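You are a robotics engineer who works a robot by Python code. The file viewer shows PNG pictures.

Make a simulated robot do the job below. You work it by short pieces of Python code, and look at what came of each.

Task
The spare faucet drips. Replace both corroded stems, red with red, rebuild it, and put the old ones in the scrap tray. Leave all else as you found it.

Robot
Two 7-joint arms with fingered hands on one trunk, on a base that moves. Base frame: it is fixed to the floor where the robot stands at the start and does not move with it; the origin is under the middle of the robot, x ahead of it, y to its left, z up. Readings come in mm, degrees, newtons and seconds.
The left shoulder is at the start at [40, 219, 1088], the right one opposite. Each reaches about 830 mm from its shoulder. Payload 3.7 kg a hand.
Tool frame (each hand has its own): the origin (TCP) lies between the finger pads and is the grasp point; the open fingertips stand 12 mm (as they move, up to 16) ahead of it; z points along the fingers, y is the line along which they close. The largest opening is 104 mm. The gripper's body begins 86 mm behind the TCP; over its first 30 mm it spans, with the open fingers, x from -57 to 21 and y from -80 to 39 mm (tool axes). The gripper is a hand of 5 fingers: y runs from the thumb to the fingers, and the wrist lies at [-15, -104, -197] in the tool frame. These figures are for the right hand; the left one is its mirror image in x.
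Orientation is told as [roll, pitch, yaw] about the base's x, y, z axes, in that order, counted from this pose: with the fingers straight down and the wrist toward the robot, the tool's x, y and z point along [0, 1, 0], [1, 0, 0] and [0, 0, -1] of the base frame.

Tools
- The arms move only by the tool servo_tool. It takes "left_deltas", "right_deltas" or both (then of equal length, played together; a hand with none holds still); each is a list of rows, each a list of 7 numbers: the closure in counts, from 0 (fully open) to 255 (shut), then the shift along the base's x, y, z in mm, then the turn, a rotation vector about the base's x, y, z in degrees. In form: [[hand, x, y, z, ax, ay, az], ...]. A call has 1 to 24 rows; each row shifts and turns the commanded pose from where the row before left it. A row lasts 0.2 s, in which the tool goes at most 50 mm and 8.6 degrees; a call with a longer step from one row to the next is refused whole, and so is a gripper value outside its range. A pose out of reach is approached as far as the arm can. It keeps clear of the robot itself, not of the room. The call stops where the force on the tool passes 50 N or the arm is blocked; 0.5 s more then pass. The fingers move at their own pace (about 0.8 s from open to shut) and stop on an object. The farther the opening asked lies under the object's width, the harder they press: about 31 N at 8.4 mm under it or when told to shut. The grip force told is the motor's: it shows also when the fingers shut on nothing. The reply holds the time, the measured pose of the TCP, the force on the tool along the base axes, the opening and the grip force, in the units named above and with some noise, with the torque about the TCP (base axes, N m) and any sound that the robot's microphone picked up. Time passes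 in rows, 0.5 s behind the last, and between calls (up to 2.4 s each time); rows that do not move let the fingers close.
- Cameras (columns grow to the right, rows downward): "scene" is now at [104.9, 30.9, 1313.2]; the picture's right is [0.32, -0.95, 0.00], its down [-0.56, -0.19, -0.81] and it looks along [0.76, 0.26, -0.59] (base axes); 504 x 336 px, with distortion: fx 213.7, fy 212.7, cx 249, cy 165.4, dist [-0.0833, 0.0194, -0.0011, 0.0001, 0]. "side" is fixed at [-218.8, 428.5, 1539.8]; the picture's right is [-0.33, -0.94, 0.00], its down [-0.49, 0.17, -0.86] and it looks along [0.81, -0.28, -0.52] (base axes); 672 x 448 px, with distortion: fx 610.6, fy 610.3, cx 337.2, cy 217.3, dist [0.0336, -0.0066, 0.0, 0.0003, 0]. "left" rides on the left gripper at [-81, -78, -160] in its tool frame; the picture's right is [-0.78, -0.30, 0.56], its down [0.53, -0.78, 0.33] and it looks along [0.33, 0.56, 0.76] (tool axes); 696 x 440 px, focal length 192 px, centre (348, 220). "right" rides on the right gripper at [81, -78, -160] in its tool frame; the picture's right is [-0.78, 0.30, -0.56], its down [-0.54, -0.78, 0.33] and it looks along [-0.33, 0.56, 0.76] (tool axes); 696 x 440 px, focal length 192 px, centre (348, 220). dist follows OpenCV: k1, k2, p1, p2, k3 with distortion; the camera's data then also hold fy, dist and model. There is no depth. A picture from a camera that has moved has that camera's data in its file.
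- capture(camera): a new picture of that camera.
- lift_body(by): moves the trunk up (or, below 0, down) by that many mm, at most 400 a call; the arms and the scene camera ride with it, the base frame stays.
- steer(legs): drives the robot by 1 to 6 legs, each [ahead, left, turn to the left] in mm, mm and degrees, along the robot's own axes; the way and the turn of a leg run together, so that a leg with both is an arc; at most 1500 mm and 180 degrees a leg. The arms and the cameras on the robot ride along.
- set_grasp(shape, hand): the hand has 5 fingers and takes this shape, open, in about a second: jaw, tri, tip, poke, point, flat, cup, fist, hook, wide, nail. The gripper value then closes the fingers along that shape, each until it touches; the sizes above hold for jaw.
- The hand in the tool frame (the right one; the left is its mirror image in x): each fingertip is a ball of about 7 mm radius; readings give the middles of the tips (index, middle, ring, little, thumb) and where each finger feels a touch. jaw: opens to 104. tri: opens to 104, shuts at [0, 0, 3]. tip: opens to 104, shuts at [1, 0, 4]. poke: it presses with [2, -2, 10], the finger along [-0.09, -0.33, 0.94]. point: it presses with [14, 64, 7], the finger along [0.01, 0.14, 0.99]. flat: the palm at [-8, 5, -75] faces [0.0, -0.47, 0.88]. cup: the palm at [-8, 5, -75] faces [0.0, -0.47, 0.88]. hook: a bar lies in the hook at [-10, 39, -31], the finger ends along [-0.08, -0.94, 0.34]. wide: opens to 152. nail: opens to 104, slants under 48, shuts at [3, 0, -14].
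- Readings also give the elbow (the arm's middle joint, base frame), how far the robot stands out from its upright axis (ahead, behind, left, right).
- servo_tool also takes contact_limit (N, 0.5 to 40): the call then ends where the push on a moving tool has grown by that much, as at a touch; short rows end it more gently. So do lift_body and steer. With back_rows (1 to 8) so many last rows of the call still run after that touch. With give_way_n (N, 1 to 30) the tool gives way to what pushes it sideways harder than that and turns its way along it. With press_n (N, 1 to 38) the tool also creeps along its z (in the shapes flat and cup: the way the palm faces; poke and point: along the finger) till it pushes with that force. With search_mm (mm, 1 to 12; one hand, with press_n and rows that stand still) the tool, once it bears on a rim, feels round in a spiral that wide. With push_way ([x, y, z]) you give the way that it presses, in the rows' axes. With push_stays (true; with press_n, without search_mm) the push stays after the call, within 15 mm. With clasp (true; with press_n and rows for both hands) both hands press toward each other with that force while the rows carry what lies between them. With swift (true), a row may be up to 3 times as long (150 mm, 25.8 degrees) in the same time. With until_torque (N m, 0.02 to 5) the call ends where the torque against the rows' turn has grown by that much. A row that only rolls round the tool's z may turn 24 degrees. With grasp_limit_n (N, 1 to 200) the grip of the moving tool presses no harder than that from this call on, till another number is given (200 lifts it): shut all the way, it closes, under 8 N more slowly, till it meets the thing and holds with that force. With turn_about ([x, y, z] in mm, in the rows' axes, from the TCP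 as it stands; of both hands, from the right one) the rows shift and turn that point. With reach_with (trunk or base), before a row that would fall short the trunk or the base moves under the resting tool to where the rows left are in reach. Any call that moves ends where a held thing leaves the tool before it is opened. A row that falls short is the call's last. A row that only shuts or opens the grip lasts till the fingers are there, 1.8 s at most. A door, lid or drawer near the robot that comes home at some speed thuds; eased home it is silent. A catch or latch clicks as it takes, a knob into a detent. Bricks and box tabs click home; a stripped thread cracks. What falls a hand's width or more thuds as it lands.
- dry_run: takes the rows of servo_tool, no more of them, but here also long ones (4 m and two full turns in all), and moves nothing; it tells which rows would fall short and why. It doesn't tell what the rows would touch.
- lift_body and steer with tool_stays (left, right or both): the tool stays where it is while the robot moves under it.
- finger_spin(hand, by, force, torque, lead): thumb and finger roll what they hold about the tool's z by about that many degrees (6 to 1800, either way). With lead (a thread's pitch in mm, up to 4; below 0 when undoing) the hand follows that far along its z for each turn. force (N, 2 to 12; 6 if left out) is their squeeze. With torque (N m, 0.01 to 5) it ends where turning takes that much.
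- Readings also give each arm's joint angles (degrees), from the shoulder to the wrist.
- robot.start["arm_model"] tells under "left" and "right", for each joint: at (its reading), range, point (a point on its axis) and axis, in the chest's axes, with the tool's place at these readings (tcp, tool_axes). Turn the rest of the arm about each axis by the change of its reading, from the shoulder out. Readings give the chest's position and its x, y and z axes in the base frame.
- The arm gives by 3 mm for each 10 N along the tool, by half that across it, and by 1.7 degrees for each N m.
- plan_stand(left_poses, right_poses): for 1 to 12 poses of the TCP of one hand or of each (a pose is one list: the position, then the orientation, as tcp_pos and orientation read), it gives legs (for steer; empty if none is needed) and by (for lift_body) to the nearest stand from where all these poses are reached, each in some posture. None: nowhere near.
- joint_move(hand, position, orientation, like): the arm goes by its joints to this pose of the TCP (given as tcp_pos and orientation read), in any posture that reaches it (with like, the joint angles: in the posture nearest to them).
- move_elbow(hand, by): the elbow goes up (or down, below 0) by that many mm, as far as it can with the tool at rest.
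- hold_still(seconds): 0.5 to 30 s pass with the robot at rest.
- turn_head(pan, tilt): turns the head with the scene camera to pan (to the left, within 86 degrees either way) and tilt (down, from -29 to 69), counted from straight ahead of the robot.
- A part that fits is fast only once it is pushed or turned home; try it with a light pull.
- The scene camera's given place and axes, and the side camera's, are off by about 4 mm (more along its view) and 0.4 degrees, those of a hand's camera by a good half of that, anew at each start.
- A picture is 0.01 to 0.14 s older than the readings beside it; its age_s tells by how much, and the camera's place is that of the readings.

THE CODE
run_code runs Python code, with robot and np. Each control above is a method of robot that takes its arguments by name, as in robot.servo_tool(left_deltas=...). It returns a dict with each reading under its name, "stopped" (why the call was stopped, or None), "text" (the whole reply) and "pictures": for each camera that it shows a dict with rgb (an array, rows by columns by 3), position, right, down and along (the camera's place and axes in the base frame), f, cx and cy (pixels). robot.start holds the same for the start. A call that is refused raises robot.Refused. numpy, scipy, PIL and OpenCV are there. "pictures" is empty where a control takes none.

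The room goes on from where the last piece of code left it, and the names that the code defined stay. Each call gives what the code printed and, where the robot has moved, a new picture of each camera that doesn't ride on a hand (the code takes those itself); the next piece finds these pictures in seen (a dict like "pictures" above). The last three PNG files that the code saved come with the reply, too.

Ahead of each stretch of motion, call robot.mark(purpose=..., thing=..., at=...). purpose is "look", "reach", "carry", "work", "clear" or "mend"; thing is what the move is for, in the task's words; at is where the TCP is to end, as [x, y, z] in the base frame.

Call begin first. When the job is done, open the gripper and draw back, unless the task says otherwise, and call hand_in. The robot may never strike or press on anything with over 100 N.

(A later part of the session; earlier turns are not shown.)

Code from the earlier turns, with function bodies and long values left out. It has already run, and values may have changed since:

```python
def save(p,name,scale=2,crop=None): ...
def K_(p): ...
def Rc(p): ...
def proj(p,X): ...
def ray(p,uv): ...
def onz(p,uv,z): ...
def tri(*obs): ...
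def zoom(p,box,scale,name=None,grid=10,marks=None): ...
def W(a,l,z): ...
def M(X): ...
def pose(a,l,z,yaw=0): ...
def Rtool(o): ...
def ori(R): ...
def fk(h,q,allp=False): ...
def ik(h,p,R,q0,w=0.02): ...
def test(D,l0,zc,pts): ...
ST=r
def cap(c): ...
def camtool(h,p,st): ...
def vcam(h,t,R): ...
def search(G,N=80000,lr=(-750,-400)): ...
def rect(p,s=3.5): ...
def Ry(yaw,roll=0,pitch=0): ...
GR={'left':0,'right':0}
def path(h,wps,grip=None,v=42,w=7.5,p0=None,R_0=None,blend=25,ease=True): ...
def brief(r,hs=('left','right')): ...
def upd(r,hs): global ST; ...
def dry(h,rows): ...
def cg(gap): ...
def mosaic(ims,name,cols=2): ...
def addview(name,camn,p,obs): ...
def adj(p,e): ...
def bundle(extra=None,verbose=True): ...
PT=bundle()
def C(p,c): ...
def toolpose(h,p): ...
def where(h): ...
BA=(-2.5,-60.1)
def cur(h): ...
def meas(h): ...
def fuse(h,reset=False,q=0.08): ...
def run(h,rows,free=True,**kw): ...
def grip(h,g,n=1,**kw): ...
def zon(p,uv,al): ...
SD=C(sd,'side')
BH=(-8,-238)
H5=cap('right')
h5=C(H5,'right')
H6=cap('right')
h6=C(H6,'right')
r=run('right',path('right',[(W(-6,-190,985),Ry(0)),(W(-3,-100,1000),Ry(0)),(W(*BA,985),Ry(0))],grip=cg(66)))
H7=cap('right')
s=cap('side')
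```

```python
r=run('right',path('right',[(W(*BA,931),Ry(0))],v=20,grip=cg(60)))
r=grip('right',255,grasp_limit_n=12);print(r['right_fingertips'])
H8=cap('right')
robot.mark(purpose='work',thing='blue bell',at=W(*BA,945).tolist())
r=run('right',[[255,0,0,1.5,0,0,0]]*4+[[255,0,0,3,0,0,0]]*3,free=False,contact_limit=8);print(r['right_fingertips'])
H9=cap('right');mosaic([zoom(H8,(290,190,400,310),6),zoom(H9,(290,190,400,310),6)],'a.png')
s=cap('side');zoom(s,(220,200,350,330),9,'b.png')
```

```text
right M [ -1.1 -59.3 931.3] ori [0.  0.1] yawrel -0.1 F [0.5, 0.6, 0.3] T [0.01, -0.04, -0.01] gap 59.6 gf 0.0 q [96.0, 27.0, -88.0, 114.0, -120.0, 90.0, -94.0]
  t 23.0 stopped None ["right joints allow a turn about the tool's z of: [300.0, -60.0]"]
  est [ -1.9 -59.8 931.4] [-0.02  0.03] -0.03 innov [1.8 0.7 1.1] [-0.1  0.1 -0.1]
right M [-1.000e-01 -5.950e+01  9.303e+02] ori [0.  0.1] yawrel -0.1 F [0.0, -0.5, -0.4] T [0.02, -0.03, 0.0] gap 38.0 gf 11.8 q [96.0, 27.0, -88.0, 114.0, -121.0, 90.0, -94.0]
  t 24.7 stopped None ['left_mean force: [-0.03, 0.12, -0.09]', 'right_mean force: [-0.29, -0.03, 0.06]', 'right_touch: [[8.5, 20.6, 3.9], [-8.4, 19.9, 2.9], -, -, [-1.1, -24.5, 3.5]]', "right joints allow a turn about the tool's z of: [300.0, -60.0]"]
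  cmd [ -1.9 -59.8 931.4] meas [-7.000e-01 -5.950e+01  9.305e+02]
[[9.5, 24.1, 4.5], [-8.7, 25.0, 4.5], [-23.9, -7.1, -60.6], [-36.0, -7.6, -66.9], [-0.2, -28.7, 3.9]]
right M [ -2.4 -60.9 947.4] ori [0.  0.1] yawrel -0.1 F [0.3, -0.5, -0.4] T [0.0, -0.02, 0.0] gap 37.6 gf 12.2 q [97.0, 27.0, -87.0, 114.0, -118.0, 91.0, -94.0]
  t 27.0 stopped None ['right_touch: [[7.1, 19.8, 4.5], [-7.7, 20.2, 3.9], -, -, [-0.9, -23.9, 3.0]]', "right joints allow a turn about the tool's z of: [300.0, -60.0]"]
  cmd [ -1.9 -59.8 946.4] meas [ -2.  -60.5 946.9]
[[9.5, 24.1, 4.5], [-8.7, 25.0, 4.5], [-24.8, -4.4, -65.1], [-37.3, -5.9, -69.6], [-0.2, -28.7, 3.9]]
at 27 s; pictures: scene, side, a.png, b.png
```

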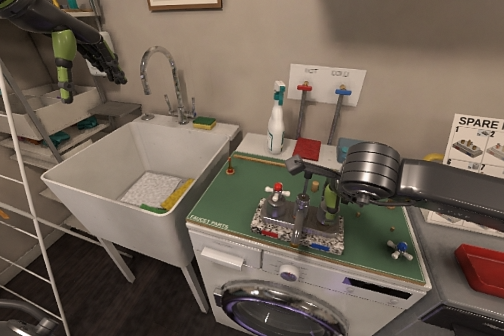

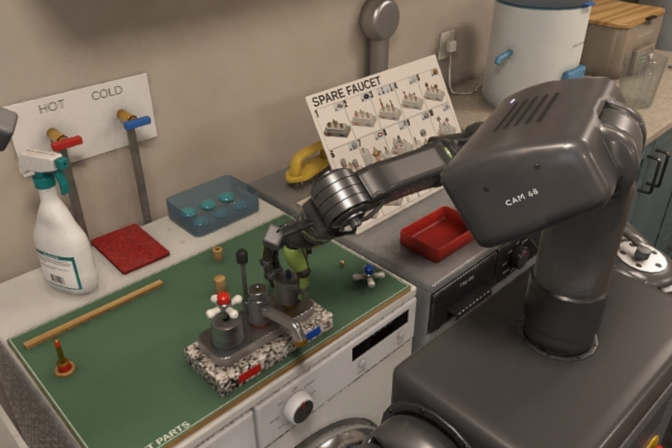

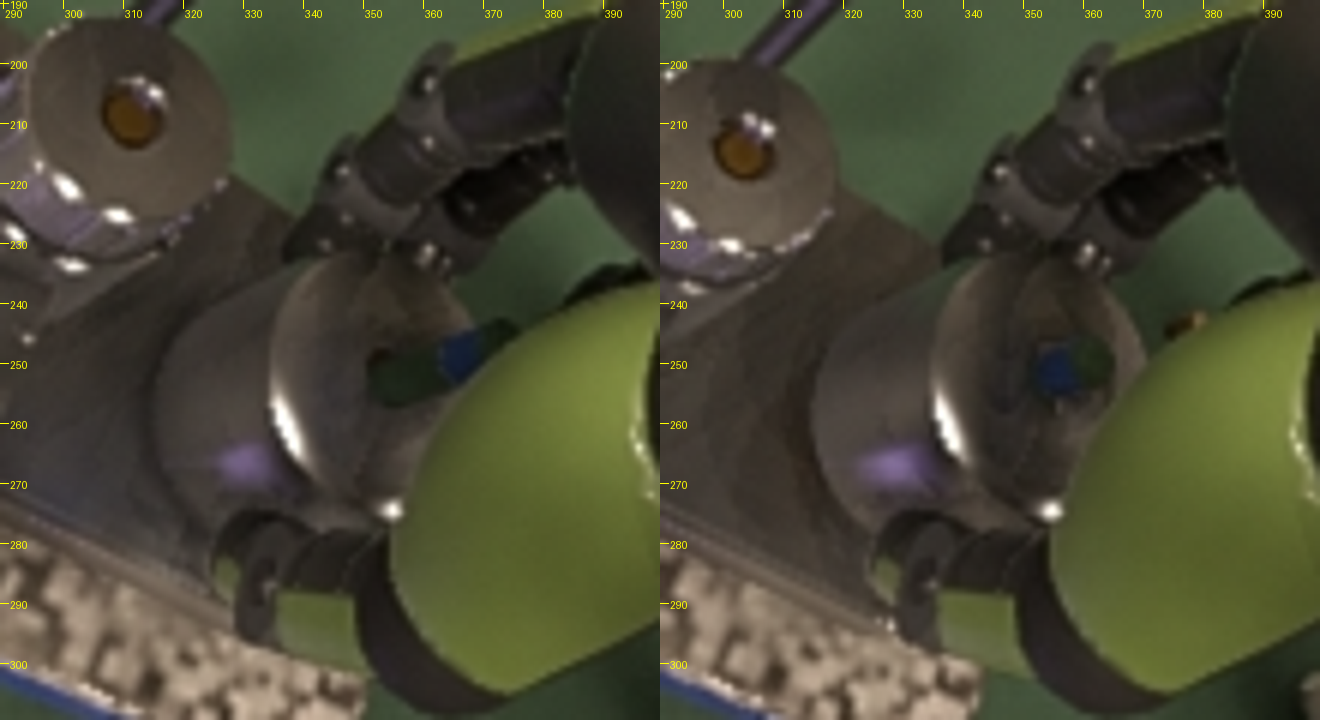

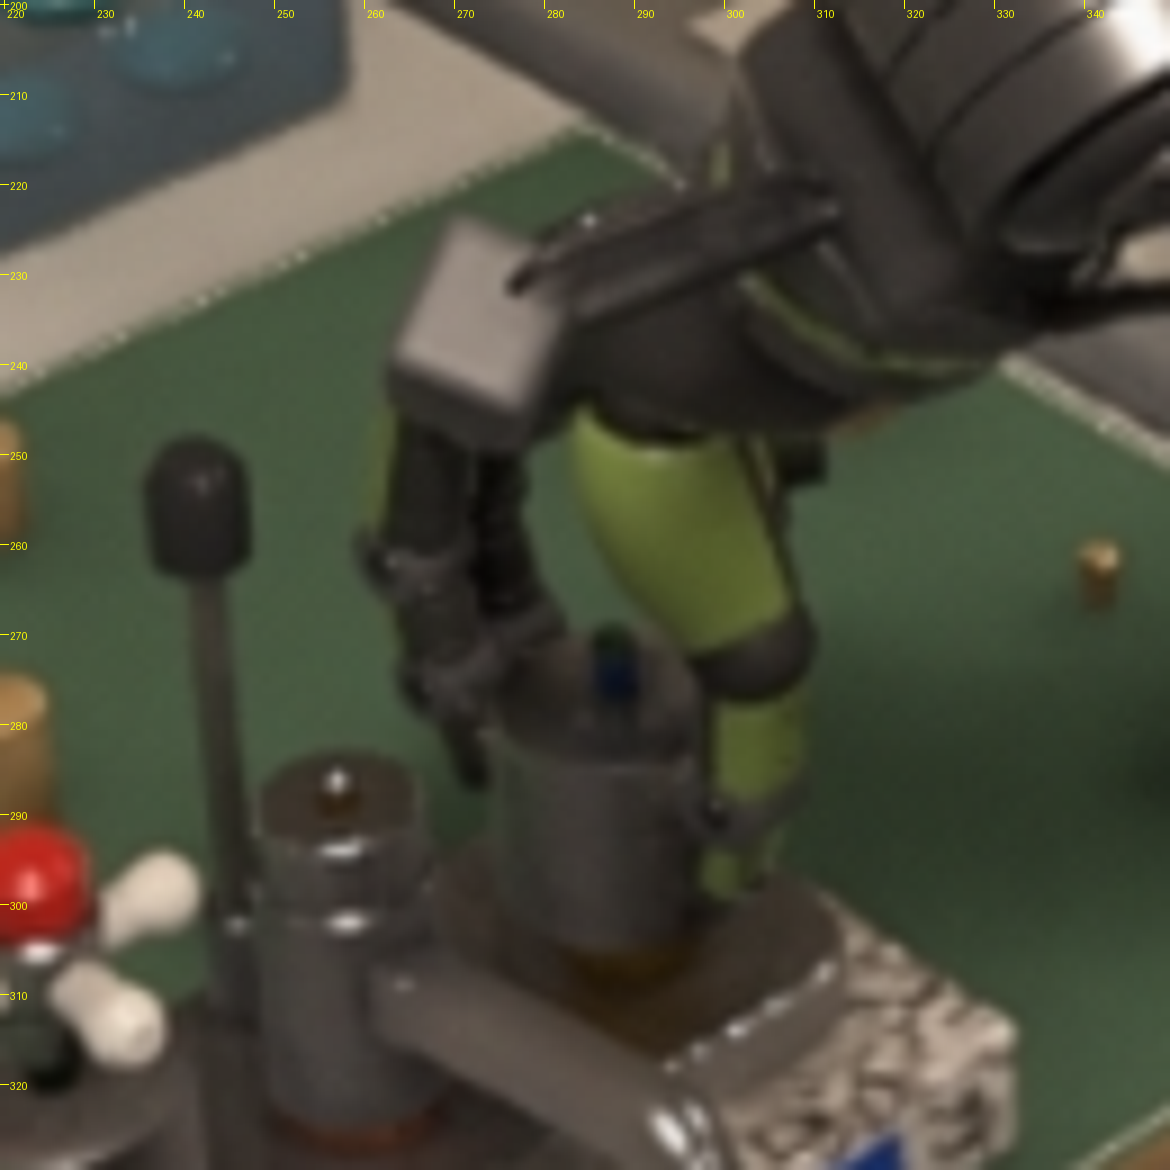

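```python
BB=(-2,-166)
robot.mark(purpose='carry',thing='blue bell',at=W(*BB,885).tolist())
t,_=cur('right');m=M(t)
rows=path('right',[(W(m[0],m[1],1008),None)],v=22,ease=False)
p1=W(m[0],m[1],1008)
rows+=path('right',[(W(-2,-85,1014),None),(W(-2,-140,990),None),(W(*BB,935),None),(W(*BB,891),None)],p0=p1,R_0=cur('right')[1],v=36)
r=run('right',rows)
r=run('right',[[255,0,0,-1,0,0,0]]*12,contact_limit=2.5)
H10=cap('right');zoom(H10,(220,150,400,330),7,'a.png')
s=cap('side');zoom(s,(260,230,370,340),10,'b.png')
```

```text
right M [  -1.5 -166.7  891.3] ori [0.  0.1] yawrel -0.1 F [0.4, -1.0, -0.7] T [0.01, -0.02, 0.01] gap 37.1 gf 11.7 q [89.0, 47.0, -88.0, 123.0, -126.0, 82.0, -103.0]
  t 29.4 stopped None ['right_touch: [[7.7, 20.3, 3.6], [-7.5, 20.2, 4.1], -, -, [-0.5, -23.8, 3.7]]', "right joints allow a turn about the tool's z of: [300.0, -50.0]"]
  est [  -2.  -166.4  890.8] [-0.03  0.06] -0.05 innov [-0.  -1.  -0.7] [-0.1  0.1 -0.1]
right M [  -3.1 -166.7  883. ] ori [0.  0.2] yawrel -0.1 F [0.5, 0.3, 0.0] T [-0.01, 0.03, 0.0] gap 37.1 gf 11.7 q [88.0, 47.0, -89.0, 122.0, -127.0, 81.0, -102.0]
  t 32.2 stopped stopped in row 11 (right hand): the force on the tool changed by as much as was asked; the commanded pose now lies on the row's line, as far along as the tool got ['right_touch: [[7.6, 19.8, 4.6], [-8.1, 19.9, 4.8], -, -, [-0.7, -24.7, 3.3]]', "right joints allow a turn about the tool's z of: [300.0, -50.0]", "stopped in row 11 (right hand): the force on the tool changed by as much as was asked; the commanded pose now lies on the row's line, as far along as the tool got"]
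  est [  -2.6 -166.7  882.5] [-0.02  0.21] -0.13 innov [-0.6 -0.3  3.7] [-0.   0.1 -0.1]
at 32 s; pictures: scene, side, a.png, b.png
```

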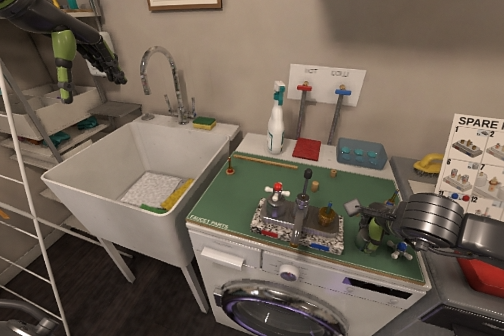

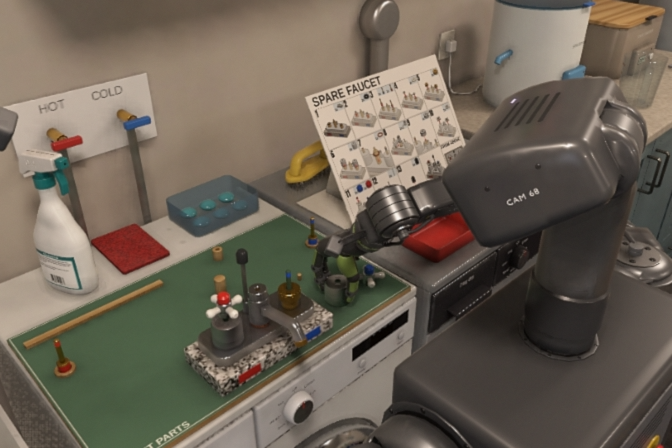

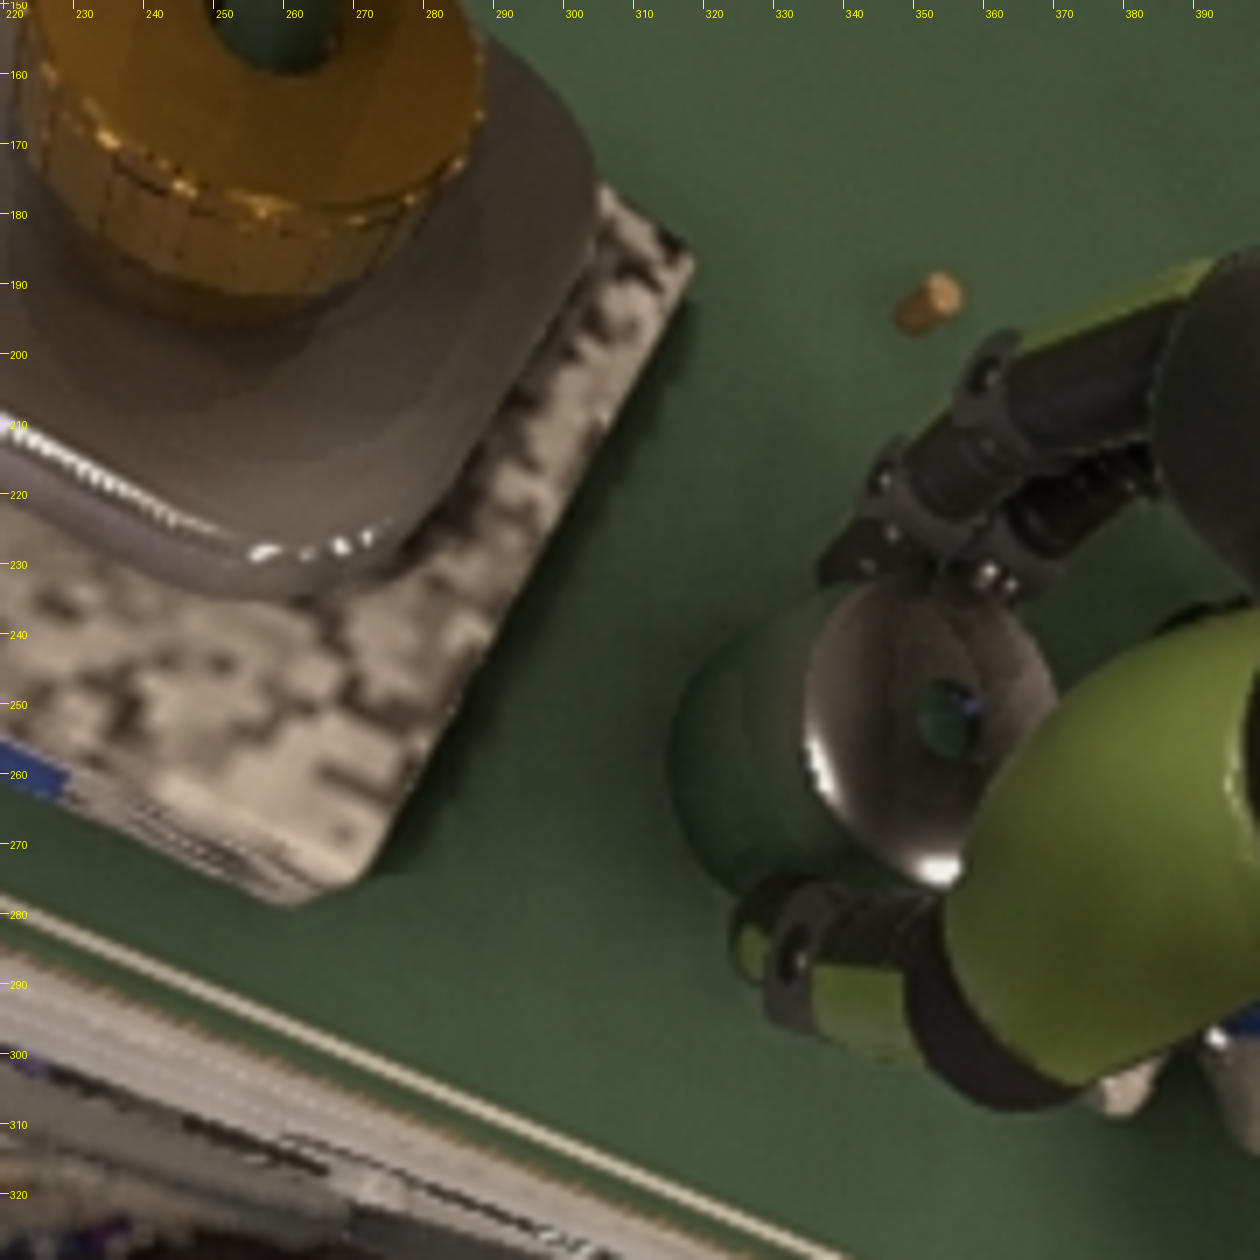

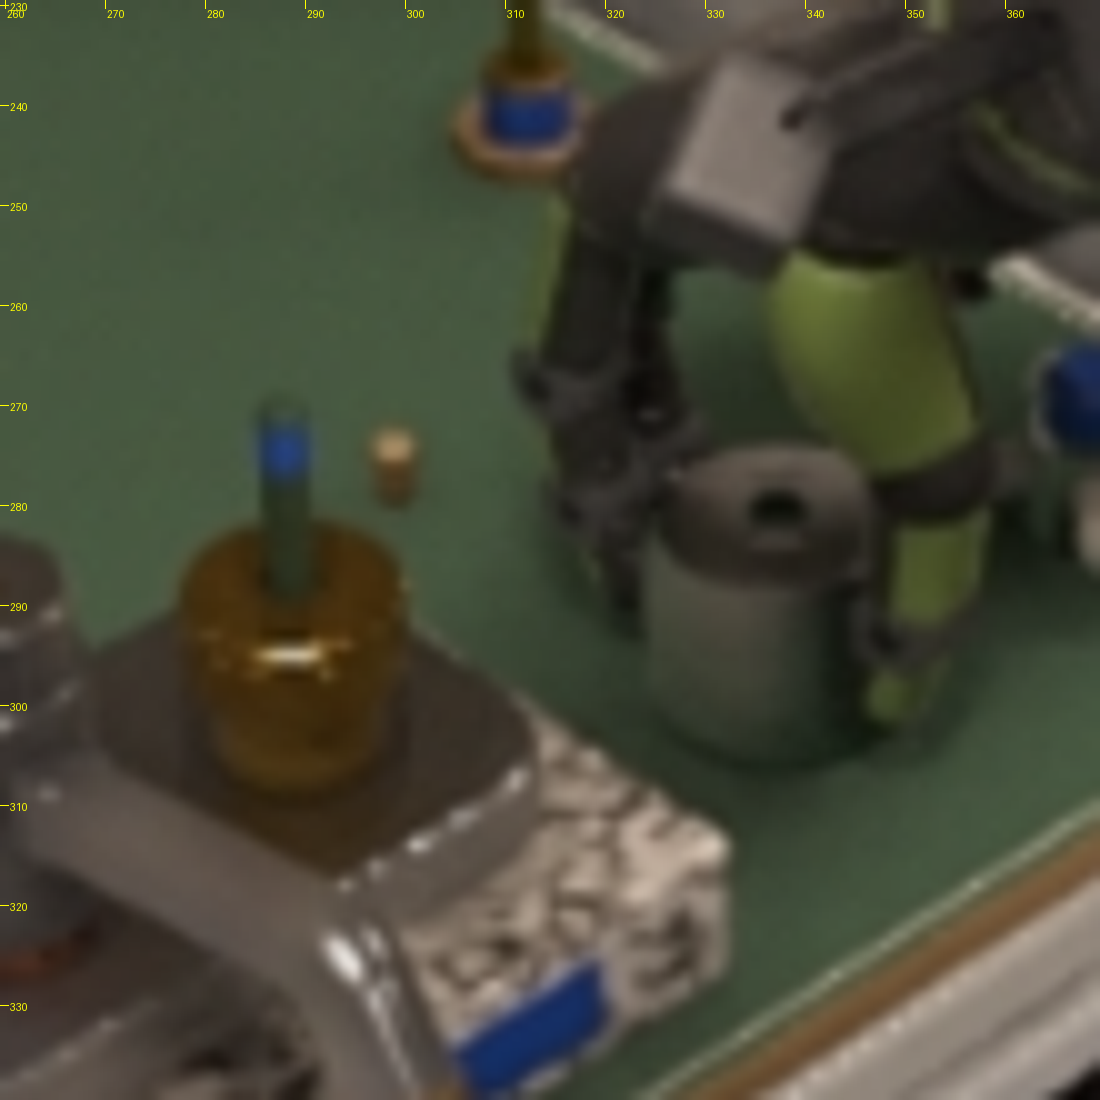

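```python
BELL={'b':dict(pick=W(-1.9,-59.8,931.4),place=cur('right')[0])}
robot.mark(purpose='clear',thing='blue bell',at=W(*BB,930).tolist())
r=run('right',[[cg(48),0,0,0,0,0,0],[cg(58),0,0,0,0,0,0],[cg(60),0,0,8,0,0,0],[cg(60),0,0,20,0,0,0],[cg(60),0,0,22,0,0,0]])
def circ(al,z,r,n=24): return np.array([W(al[0]+r*np.cos(t),al[1]+r*np.sin(t),z) for t in np.linspace(0,2*np.pi,n,endpoint=False)])
H11=cap('right');s=cap('side')
mk=np.vstack([circ(BA,938,17.5),circ(BA,924,17.5),circ(BA,974.5,4,8),circ(BA,907,13.5)])
zoom(C(H10,'right'),(190,70,330,220),8,'a.png',marks=mk)
zoom(C(s,'side'),(260,255,320,320),16,'b.png',marks=mk)
zoom(C(H11,'right'),(200,140,400,330),6,'c.png',marks=mk)
```

```text
right M [  -1.9 -164.3  932.6] ori [0.  0.1] yawrel -0.1 F [-0.3, -0.3, 0.0] T [0.01, -0.01, -0.03] gap 59.2 gf 0.1 q [93.0, 47.0, -85.0, 122.0, -120.0, 85.0, -105.0]
  t 34.6 stopped None ["right joints allow a turn about the tool's z of: [310.0, -50.0]"]
  est [  -1.9 -165.6  932.7] [-0.02  0.13] -0.08 innov [1.3 2.  0.4] [ 0.  -0.1  0.1]
at 35 s; pictures: scene, side, a.png, b.png, c.png
```

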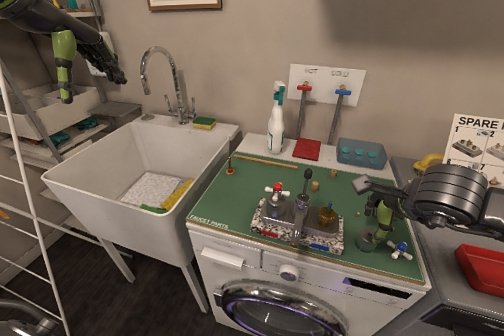

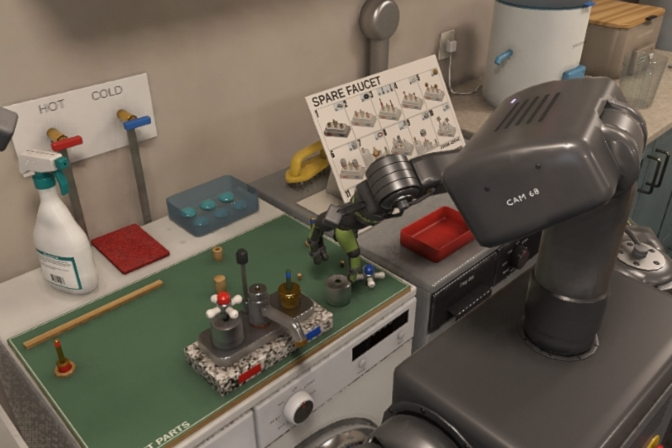

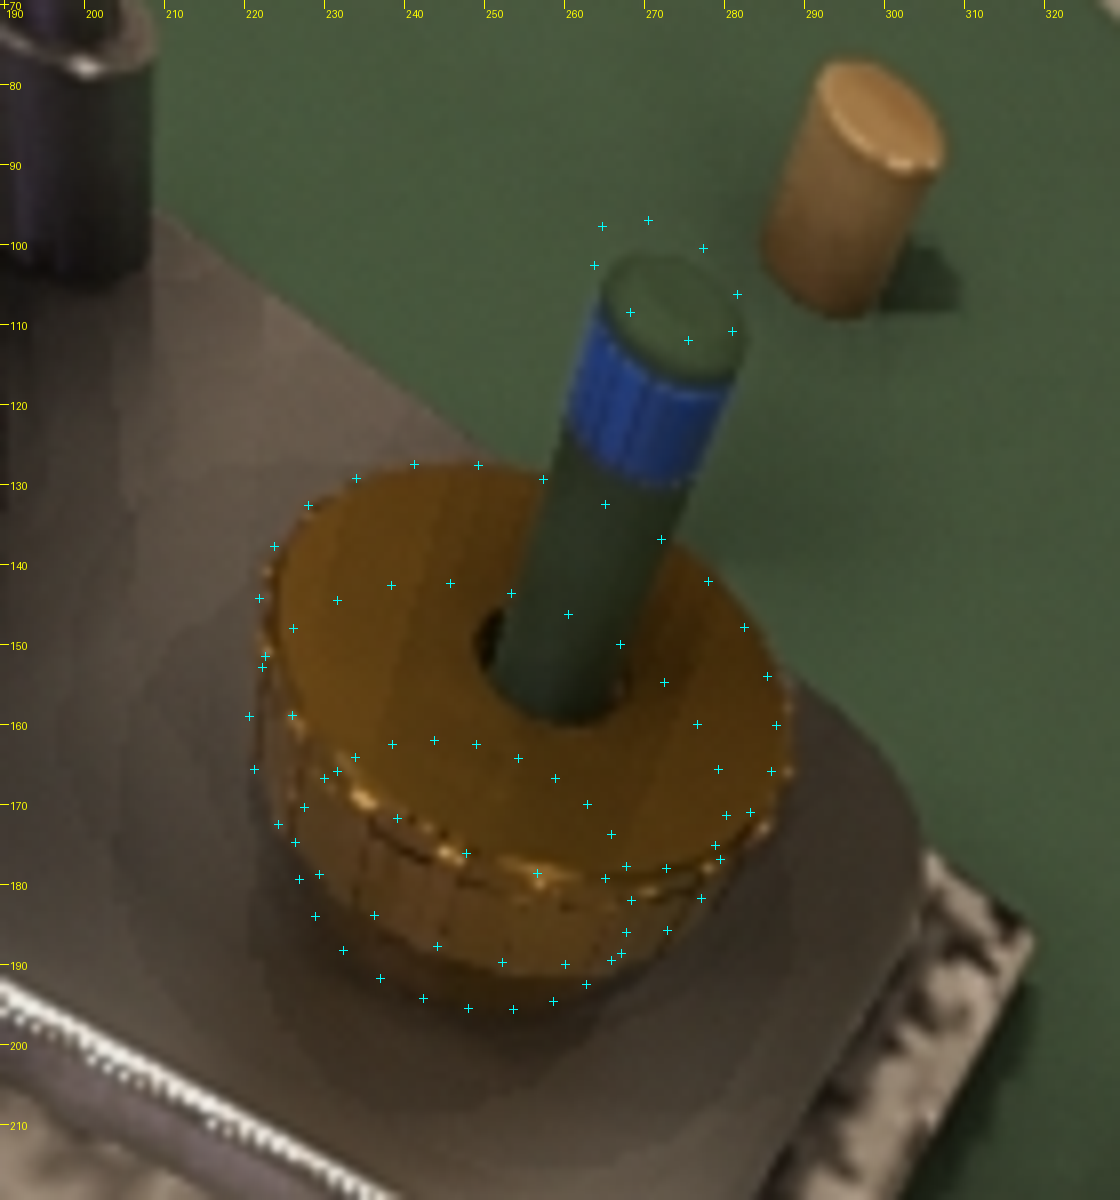

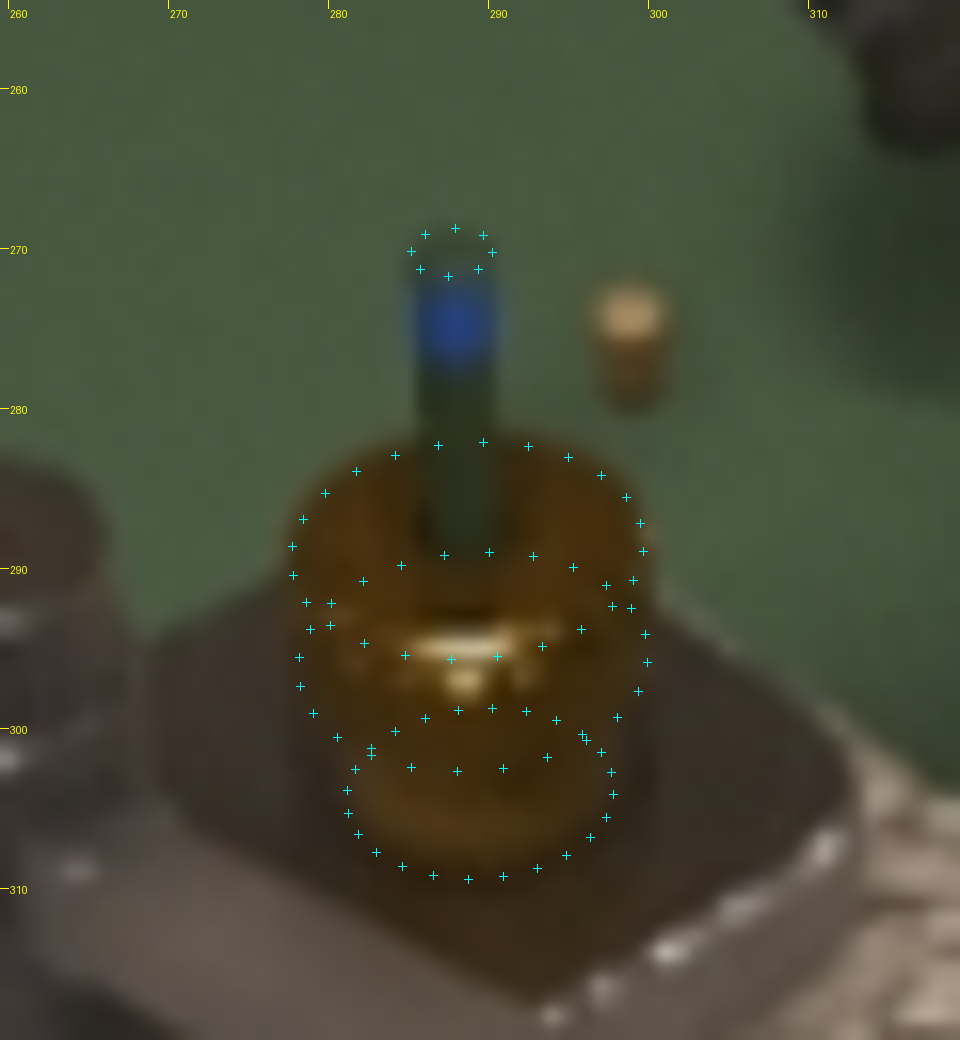

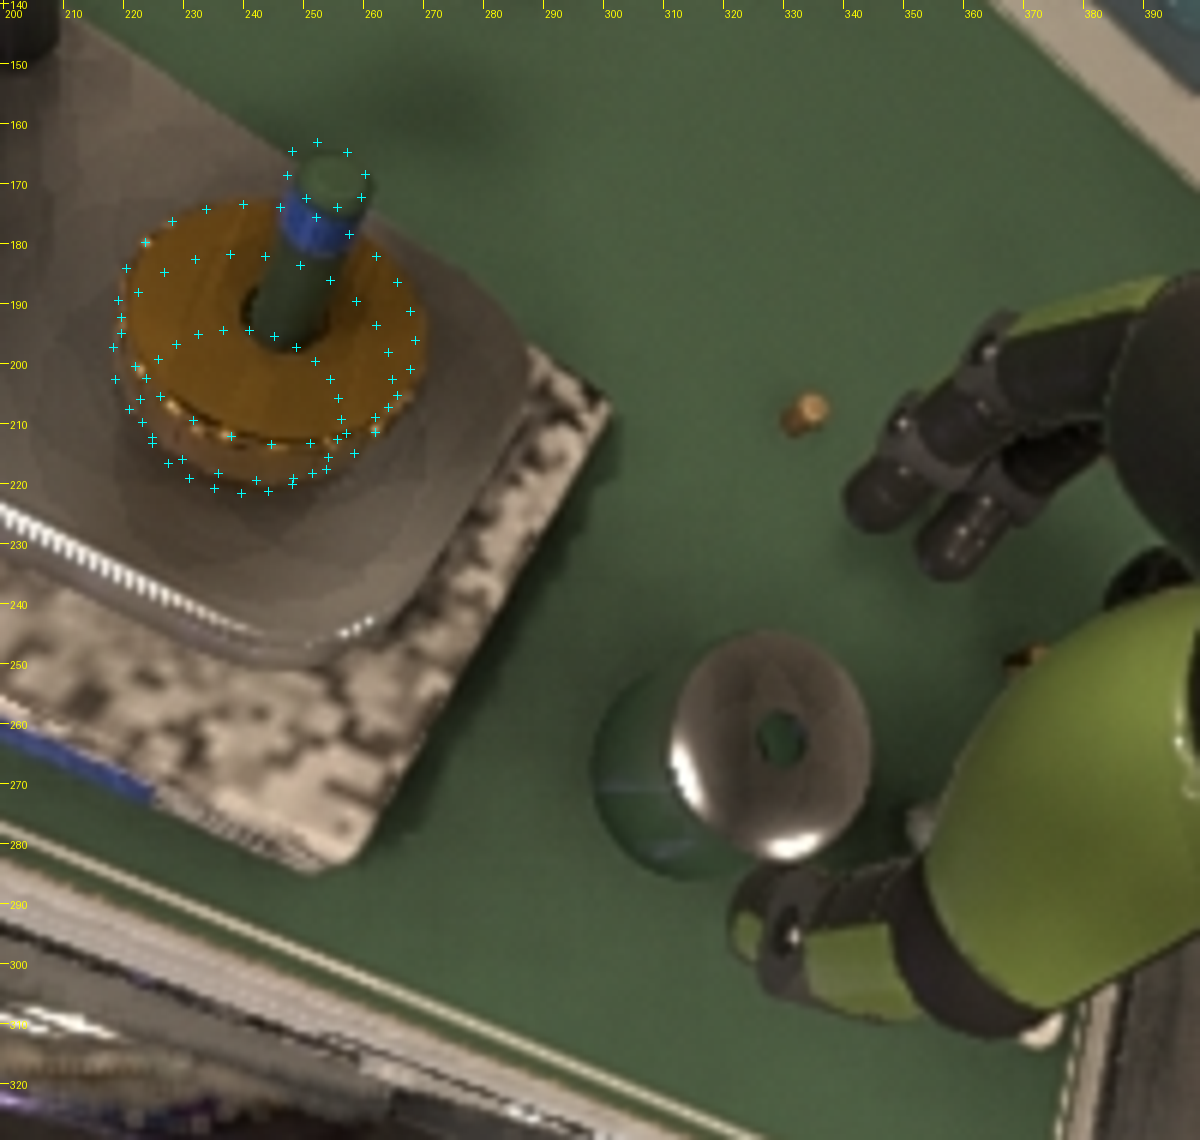

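```python
robot.mark(purpose='reach',thing='blue packing nut',at=W(*BA,934.5).tolist())
r=upd(robot.set_grasp(shape='tip',hand='right'),['right']);GR['right']=0
BA=(-2.2,-60.2)
r=run('right',path('right',[(W(-2,-125,965),Ry(3)),(W(-2,-75,965),Ry(8)),(W(*BA,952),Ry(10)),(W(*BA,934.5),Ry(10))],grip=lambda f:cg(70-22*f),v=28));print(r['right_fingertips'])
H12=cap('right');s=cap('side')
zoom(H12,(290,190,400,310),9,'a.png')
zoom(s,(240,220,340,320),10,'b.png')
```

```text
right M [  -1.9 -164.3  932.2] ori [0.  0.1] yawrel -0.1 F [-0.8, 1.0, -0.2] T [0.0, -0.02, -0.02] gap 92.4 gf 0.0 q [93.0, 47.0, -85.0, 122.0, -120.0, 85.0, -105.0]
  t 35.5 stopped None []
right M [ -3.5 -60.6 933.9] ori [ 0.3 -0.2] yawrel 9.9 F [2.4, -1.4, 1.3] T [0.06, 0.03, -0.02] gap 51.1 gf 5.8 q [93.0, 31.0, -85.0, 116.0, -120.0, 85.0, -104.0]
  t 37.6 stopped None ['right_touch: [-, [-3.3, 0.6, -30.4], -, -, -]', "right joints allow a turn about the tool's z of: [310.0, -50.0]"]
  est [ -2.7 -60.5 934.1] [ 0.11 -0.1 ] 9.96 innov [-1.1 -0.8 -1. ] [ 0.4 -0.1 -0.1]
[[0.5, 32.1, 2.9], [-9.7, -4.2, -46.7], [-24.7, -7.5, -56.3], [-36.3, -8.9, -62.4], [-0.3, -34.1, 4.1]]
at 38 s; pictures: scene, side, a.png, b.png
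```

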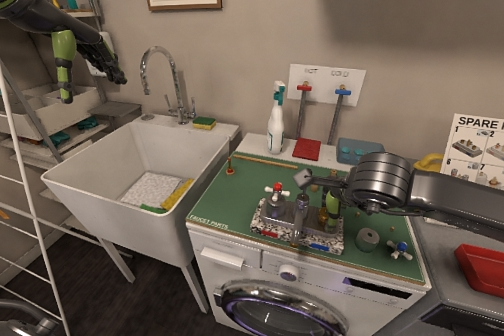

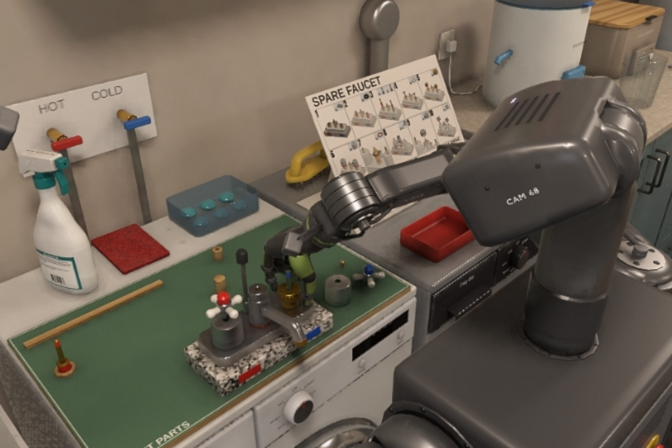

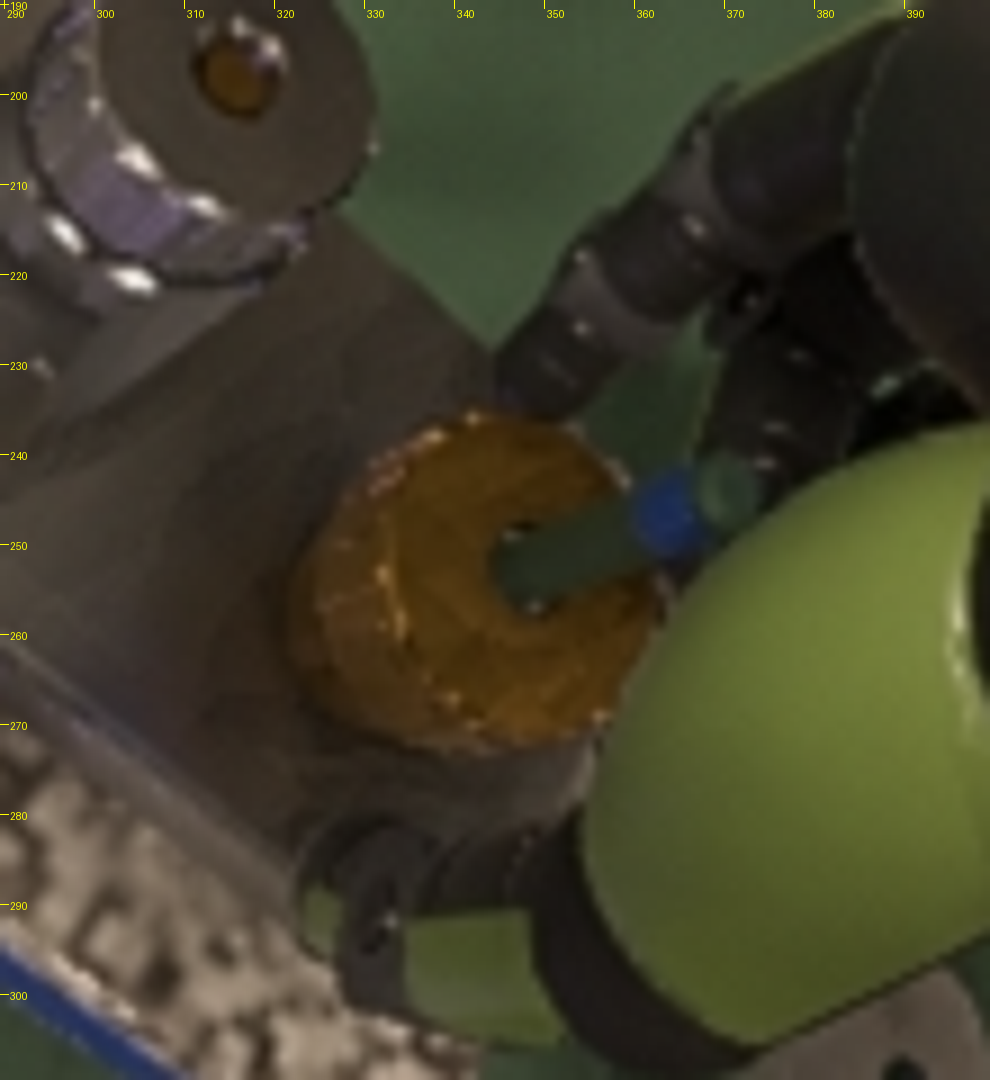

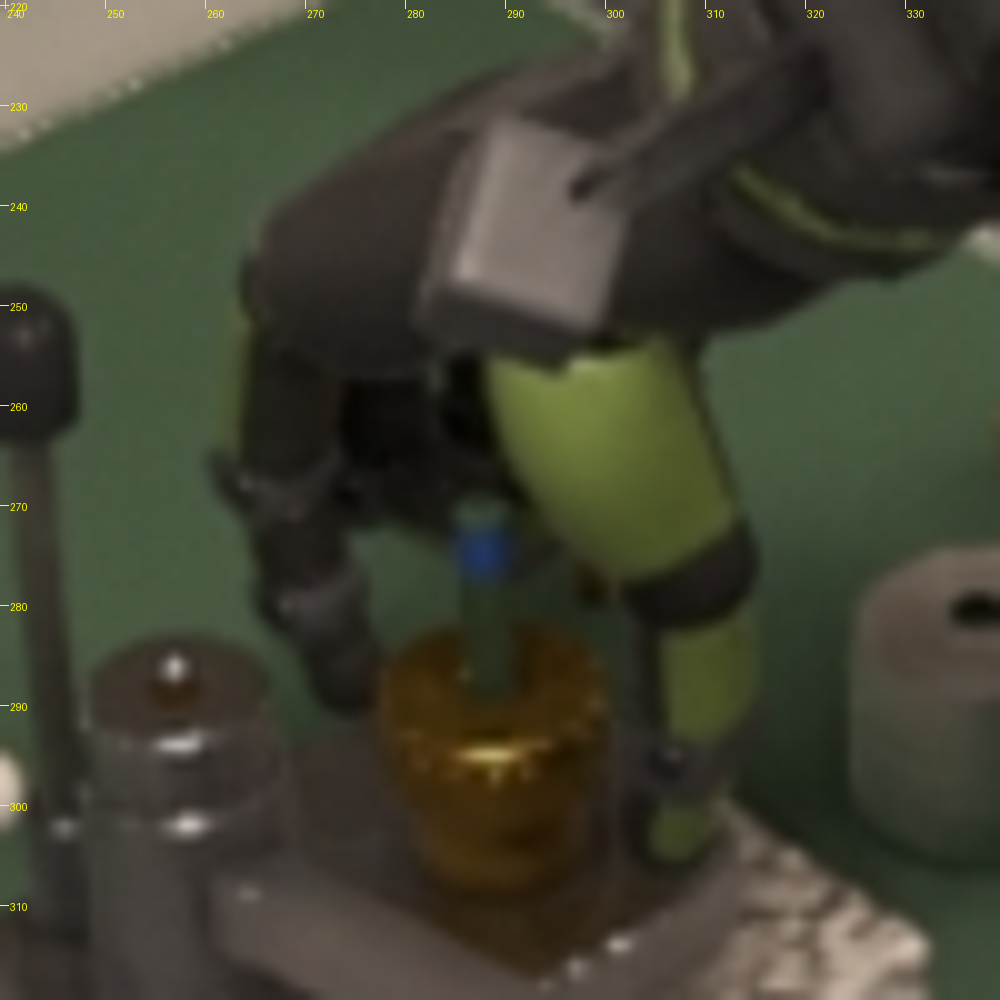

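```python
robot.mark(purpose='work',thing='blue packing nut',at=W(*BA,934.5).tolist())
r=upd(robot.set_grasp(shape='tri',hand='right'),['right']);GR['right']=0
def spin(h,deg,g,dz=0,step=18,to=None):
    n=int(np.ceil(abs(deg)/step))+1
    wt=np.ones(n);wt[0]=wt[-1]=.5;wt/=wt.sum()
    d=np.array([0,0,dz]) if to is None else to
    return [[float(g),*(d*w).tolist(),0,0,float(deg*w)] for w in wt]
rows=spin('right',-68,cg(47))
dry('right',rows+spin('right',103,255))
```

```text
right M [ -9.5 -56.  947.2] ori [ 0.2 -1.5] yawrel 10.1 F [-10.5, -5.1, 23.9] T [0.02, -0.54, -0.1] gap 83.4 gf 0.1 q [94.0, 30.0, -84.0, 116.0, -120.0, 85.0, -104.0]
  t 38.5 stopped None ['right_touch: [-, [-11.4, 22.2, 6.7], -, -, -]']
every row is in reach
right fingertips at the last pose, as now bent (base frame): [[551.0, 299.0, 931.0], [568.0, 297.0, 931.0], [559.0, 227.0, 990.0], [569.0, 222.0, 997.0], [517.0, 188.0, 932.0]]
at 39 s; pictures: scene, side
```

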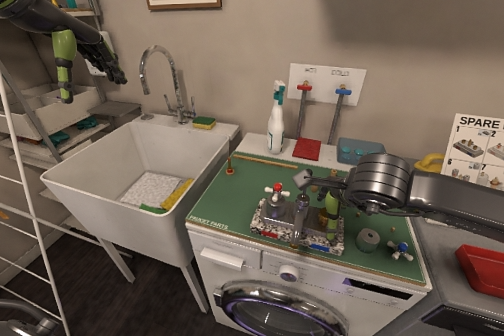

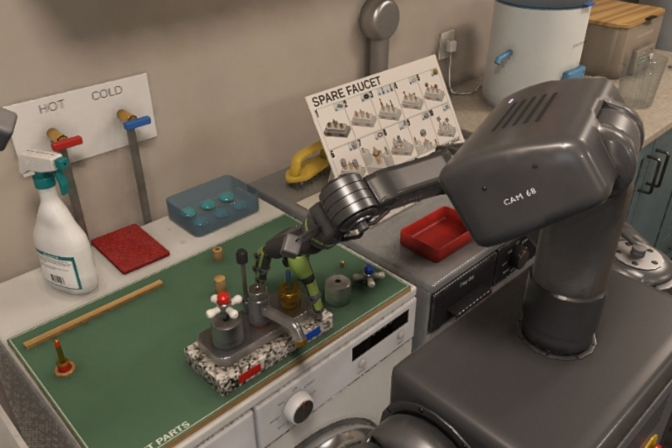

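```python
robot.mark(purpose='mend',thing='blue packing nut',at=W(*BA,960).tolist())
r=run('right',[[0,0,0,10,0,0,0],[0,0,0,10,0,0,0],[0,0,0,5,0,0,0]],free=False);print(r['right_fingertips'])
fuse('right',True)
H12=cap('right');s=cap('side')
zoom(C(H12,'right'),(270,170,400,330),7,'a.png')
zoom(C(s,'side'),(180,220,350,400),6,'b.png',marks=[PT['rc'],PT['knob'],PT['nut'],W(*BA,972.5)])
```

```text
right M [ -2.4 -59.2 960.1] ori [ 0.  -0.2] yawrel 9.9 F [-0.6, -0.4, -0.1] T [0.01, 0.01, -0.02] gap 98.2 gf 0.0 q [96.0, 30.0, -83.0, 115.0, -117.0, 86.0, -106.0]
  t 40.3 stopped None ["right joints allow a turn about the tool's z of: [310.0, -50.0]"]
  cmd [ -2.7 -60.5 959.1] meas [ -2.2 -59.7 960.2]
[[8.0, 56.7, 3.6], [-7.7, 60.1, 4.3], [-25.4, -7.0, -54.7], [-36.3, -8.9, -62.4], [0.2, -59.0, 1.9]]
  est [ -2.2 -59.7 960.1] [-0.04 -0.31] 9.87 innov [0.5 0.9 1. ] [-0.  -0.3 -0.1]
at 42 s; pictures: scene, side, a.png, b.png
```

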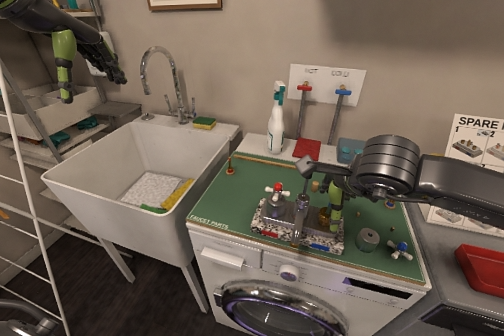

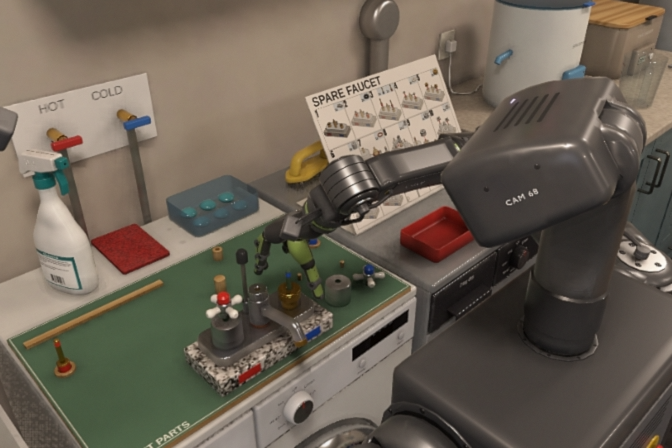

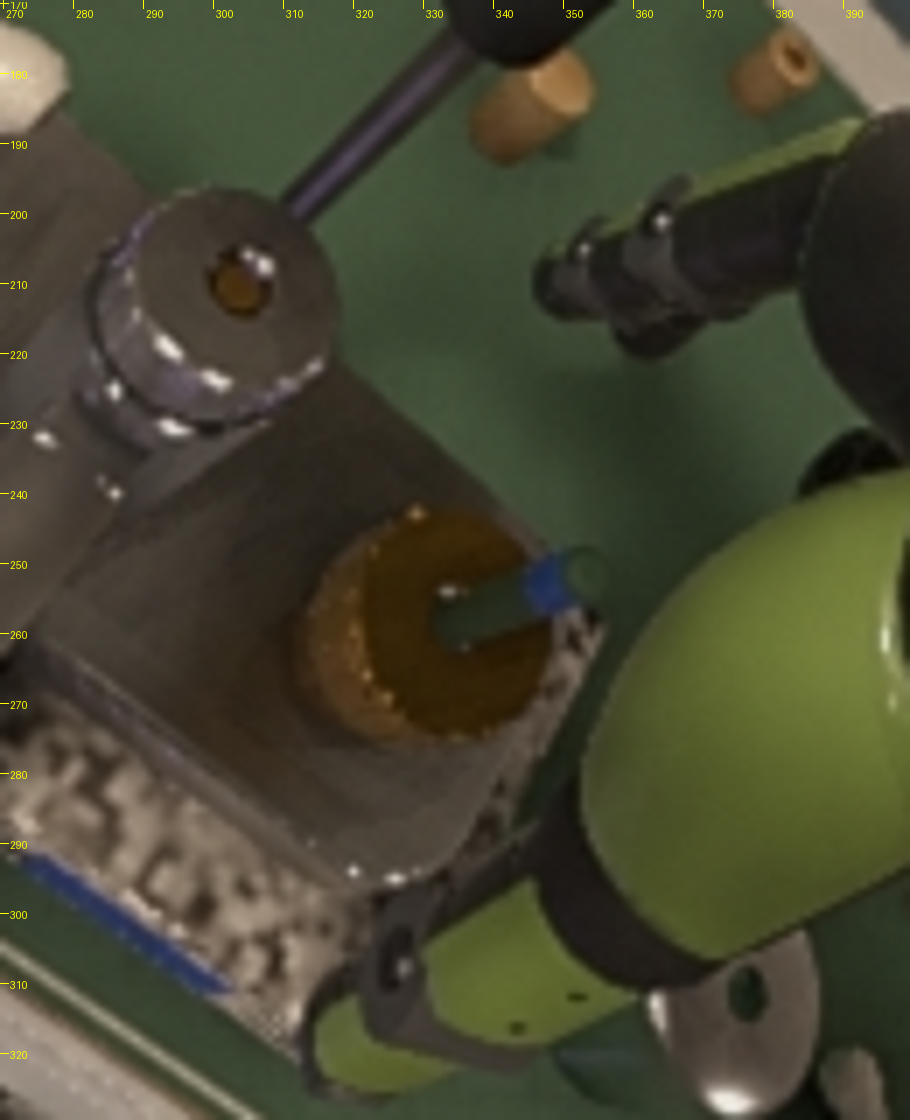

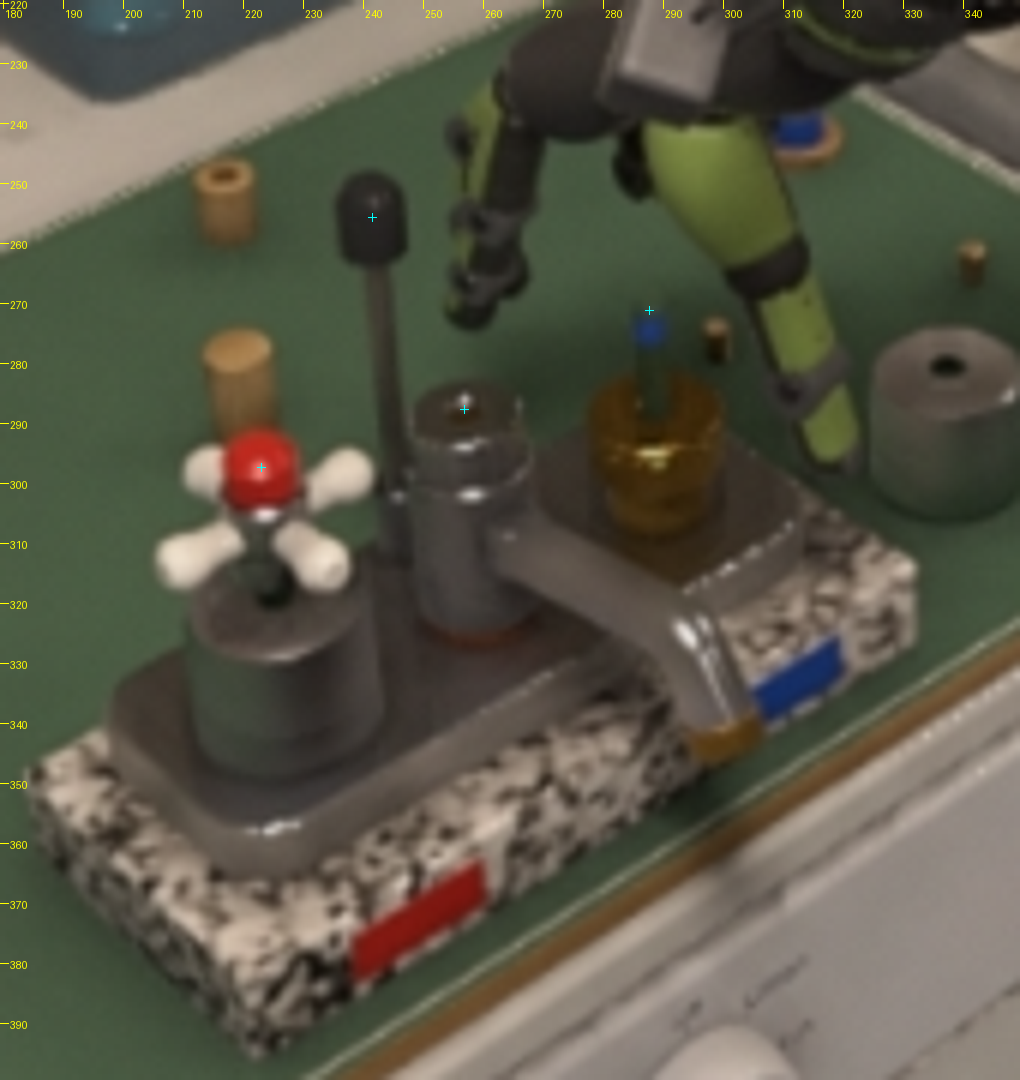

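```python
robot.mark(purpose='work',thing='blue packing nut',at=W(*BA,934.5).tolist())
r=run('right',path('right',[(W(*BA,955),Ry(-30)),(W(*BA,934.5),Ry(-55))],grip=cg(47),v=12))
r=grip('right',255,grasp_limit_n=20);print(r['right_fingertips'])
Ha=cap('right')
r=run('right',spin('right',24,255,dz=0.1,step=6),free=False,until_torque=0.7);print(r['right_fingertips'])
Hb=cap('right');mosaic([zoom(Ha,(300,200,390,300),7),zoom(Hb,(300,200,390,300),7)],'a.png')
```

```text
right M [ -2.9 -61.4 934.1] ori [ 0.1 -0.1] yawrel -55.0 F [0.0, -0.3, 0.3] T [-0.03, -0.01, -0.01] gap 47.4 gf 0.1 q [112.0, 8.0, -107.0, 96.0, -94.0, 103.0, -43.0]
  t 44.5 stopped None ["right joints allow a turn about the tool's z of: [250.0, -110.0]"]
  est [ -2.8 -60.8 934.2] [-0.01 -0.04] -55.01 innov [-1.  -1.1 -0.5] [-0.  -0.1 -0. ]
right M [ -2.5 -59.6 934.9] ori [-0.2  0. ] yawrel -54.8 F [-1.7, 0.6, -0.2] T [0.03, 0.04, 0.04] gap 26.5 gf 19.8 q [112.0, 8.0, -107.0, 96.0, -95.0, 103.0, -43.0]
  t 46.0 stopped None ['left_mean force: [0.05, 0.26, 0.08]', 'right_mean force: [-0.31, 0.43, 0.05]', 'right_touch: [[6.2, 16.5, 3.6], [-6.2, 16.3, 3.6], -, -, [0.4, -18.4, 3.2]]', "right joints allow a turn about the tool's z of: [250.0, -110.0]"]
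  cmd [ -2.8 -60.8 934.2] meas [ -2.3 -60.5 934.7]
[[8.9, 20.4, 3.4], [-9.3, 19.7, 3.0], [-25.2, -7.4, -60.3], [-34.6, -7.7, -65.2], [0.0, -22.2, 2.7]]
right M [ -2.8 -59.9 935. ] ori [ 0.  -0.2] yawrel -31.2 F [-0.5, 0.4, -0.4] T [0.01, -0.03, -0.02] gap 25.8 gf 20.4 q [113.0, 15.0, -106.0, 106.0, -104.0, 93.0, -59.0]
  t 47.3 stopped None ['right_touch: [[7.7, 16.3, 4.4], [-6.6, 16.6, 3.0], -, -, [0.8, -17.5, 3.4]]', "right joints allow a turn about the tool's z of: [270.0, -90.0]"]
  cmd [ -2.8 -60.8 934.3] meas [ -3.1 -60.5 934.8]
[[8.9, 20.4, 3.4], [-10.5, 19.0, 3.0], [-24.4, -5.5, -65.0], [-36.0, -5.2, -70.3], [1.1, -22.0, 3.2]]
at 47 s; pictures: scene, side, a.png
```

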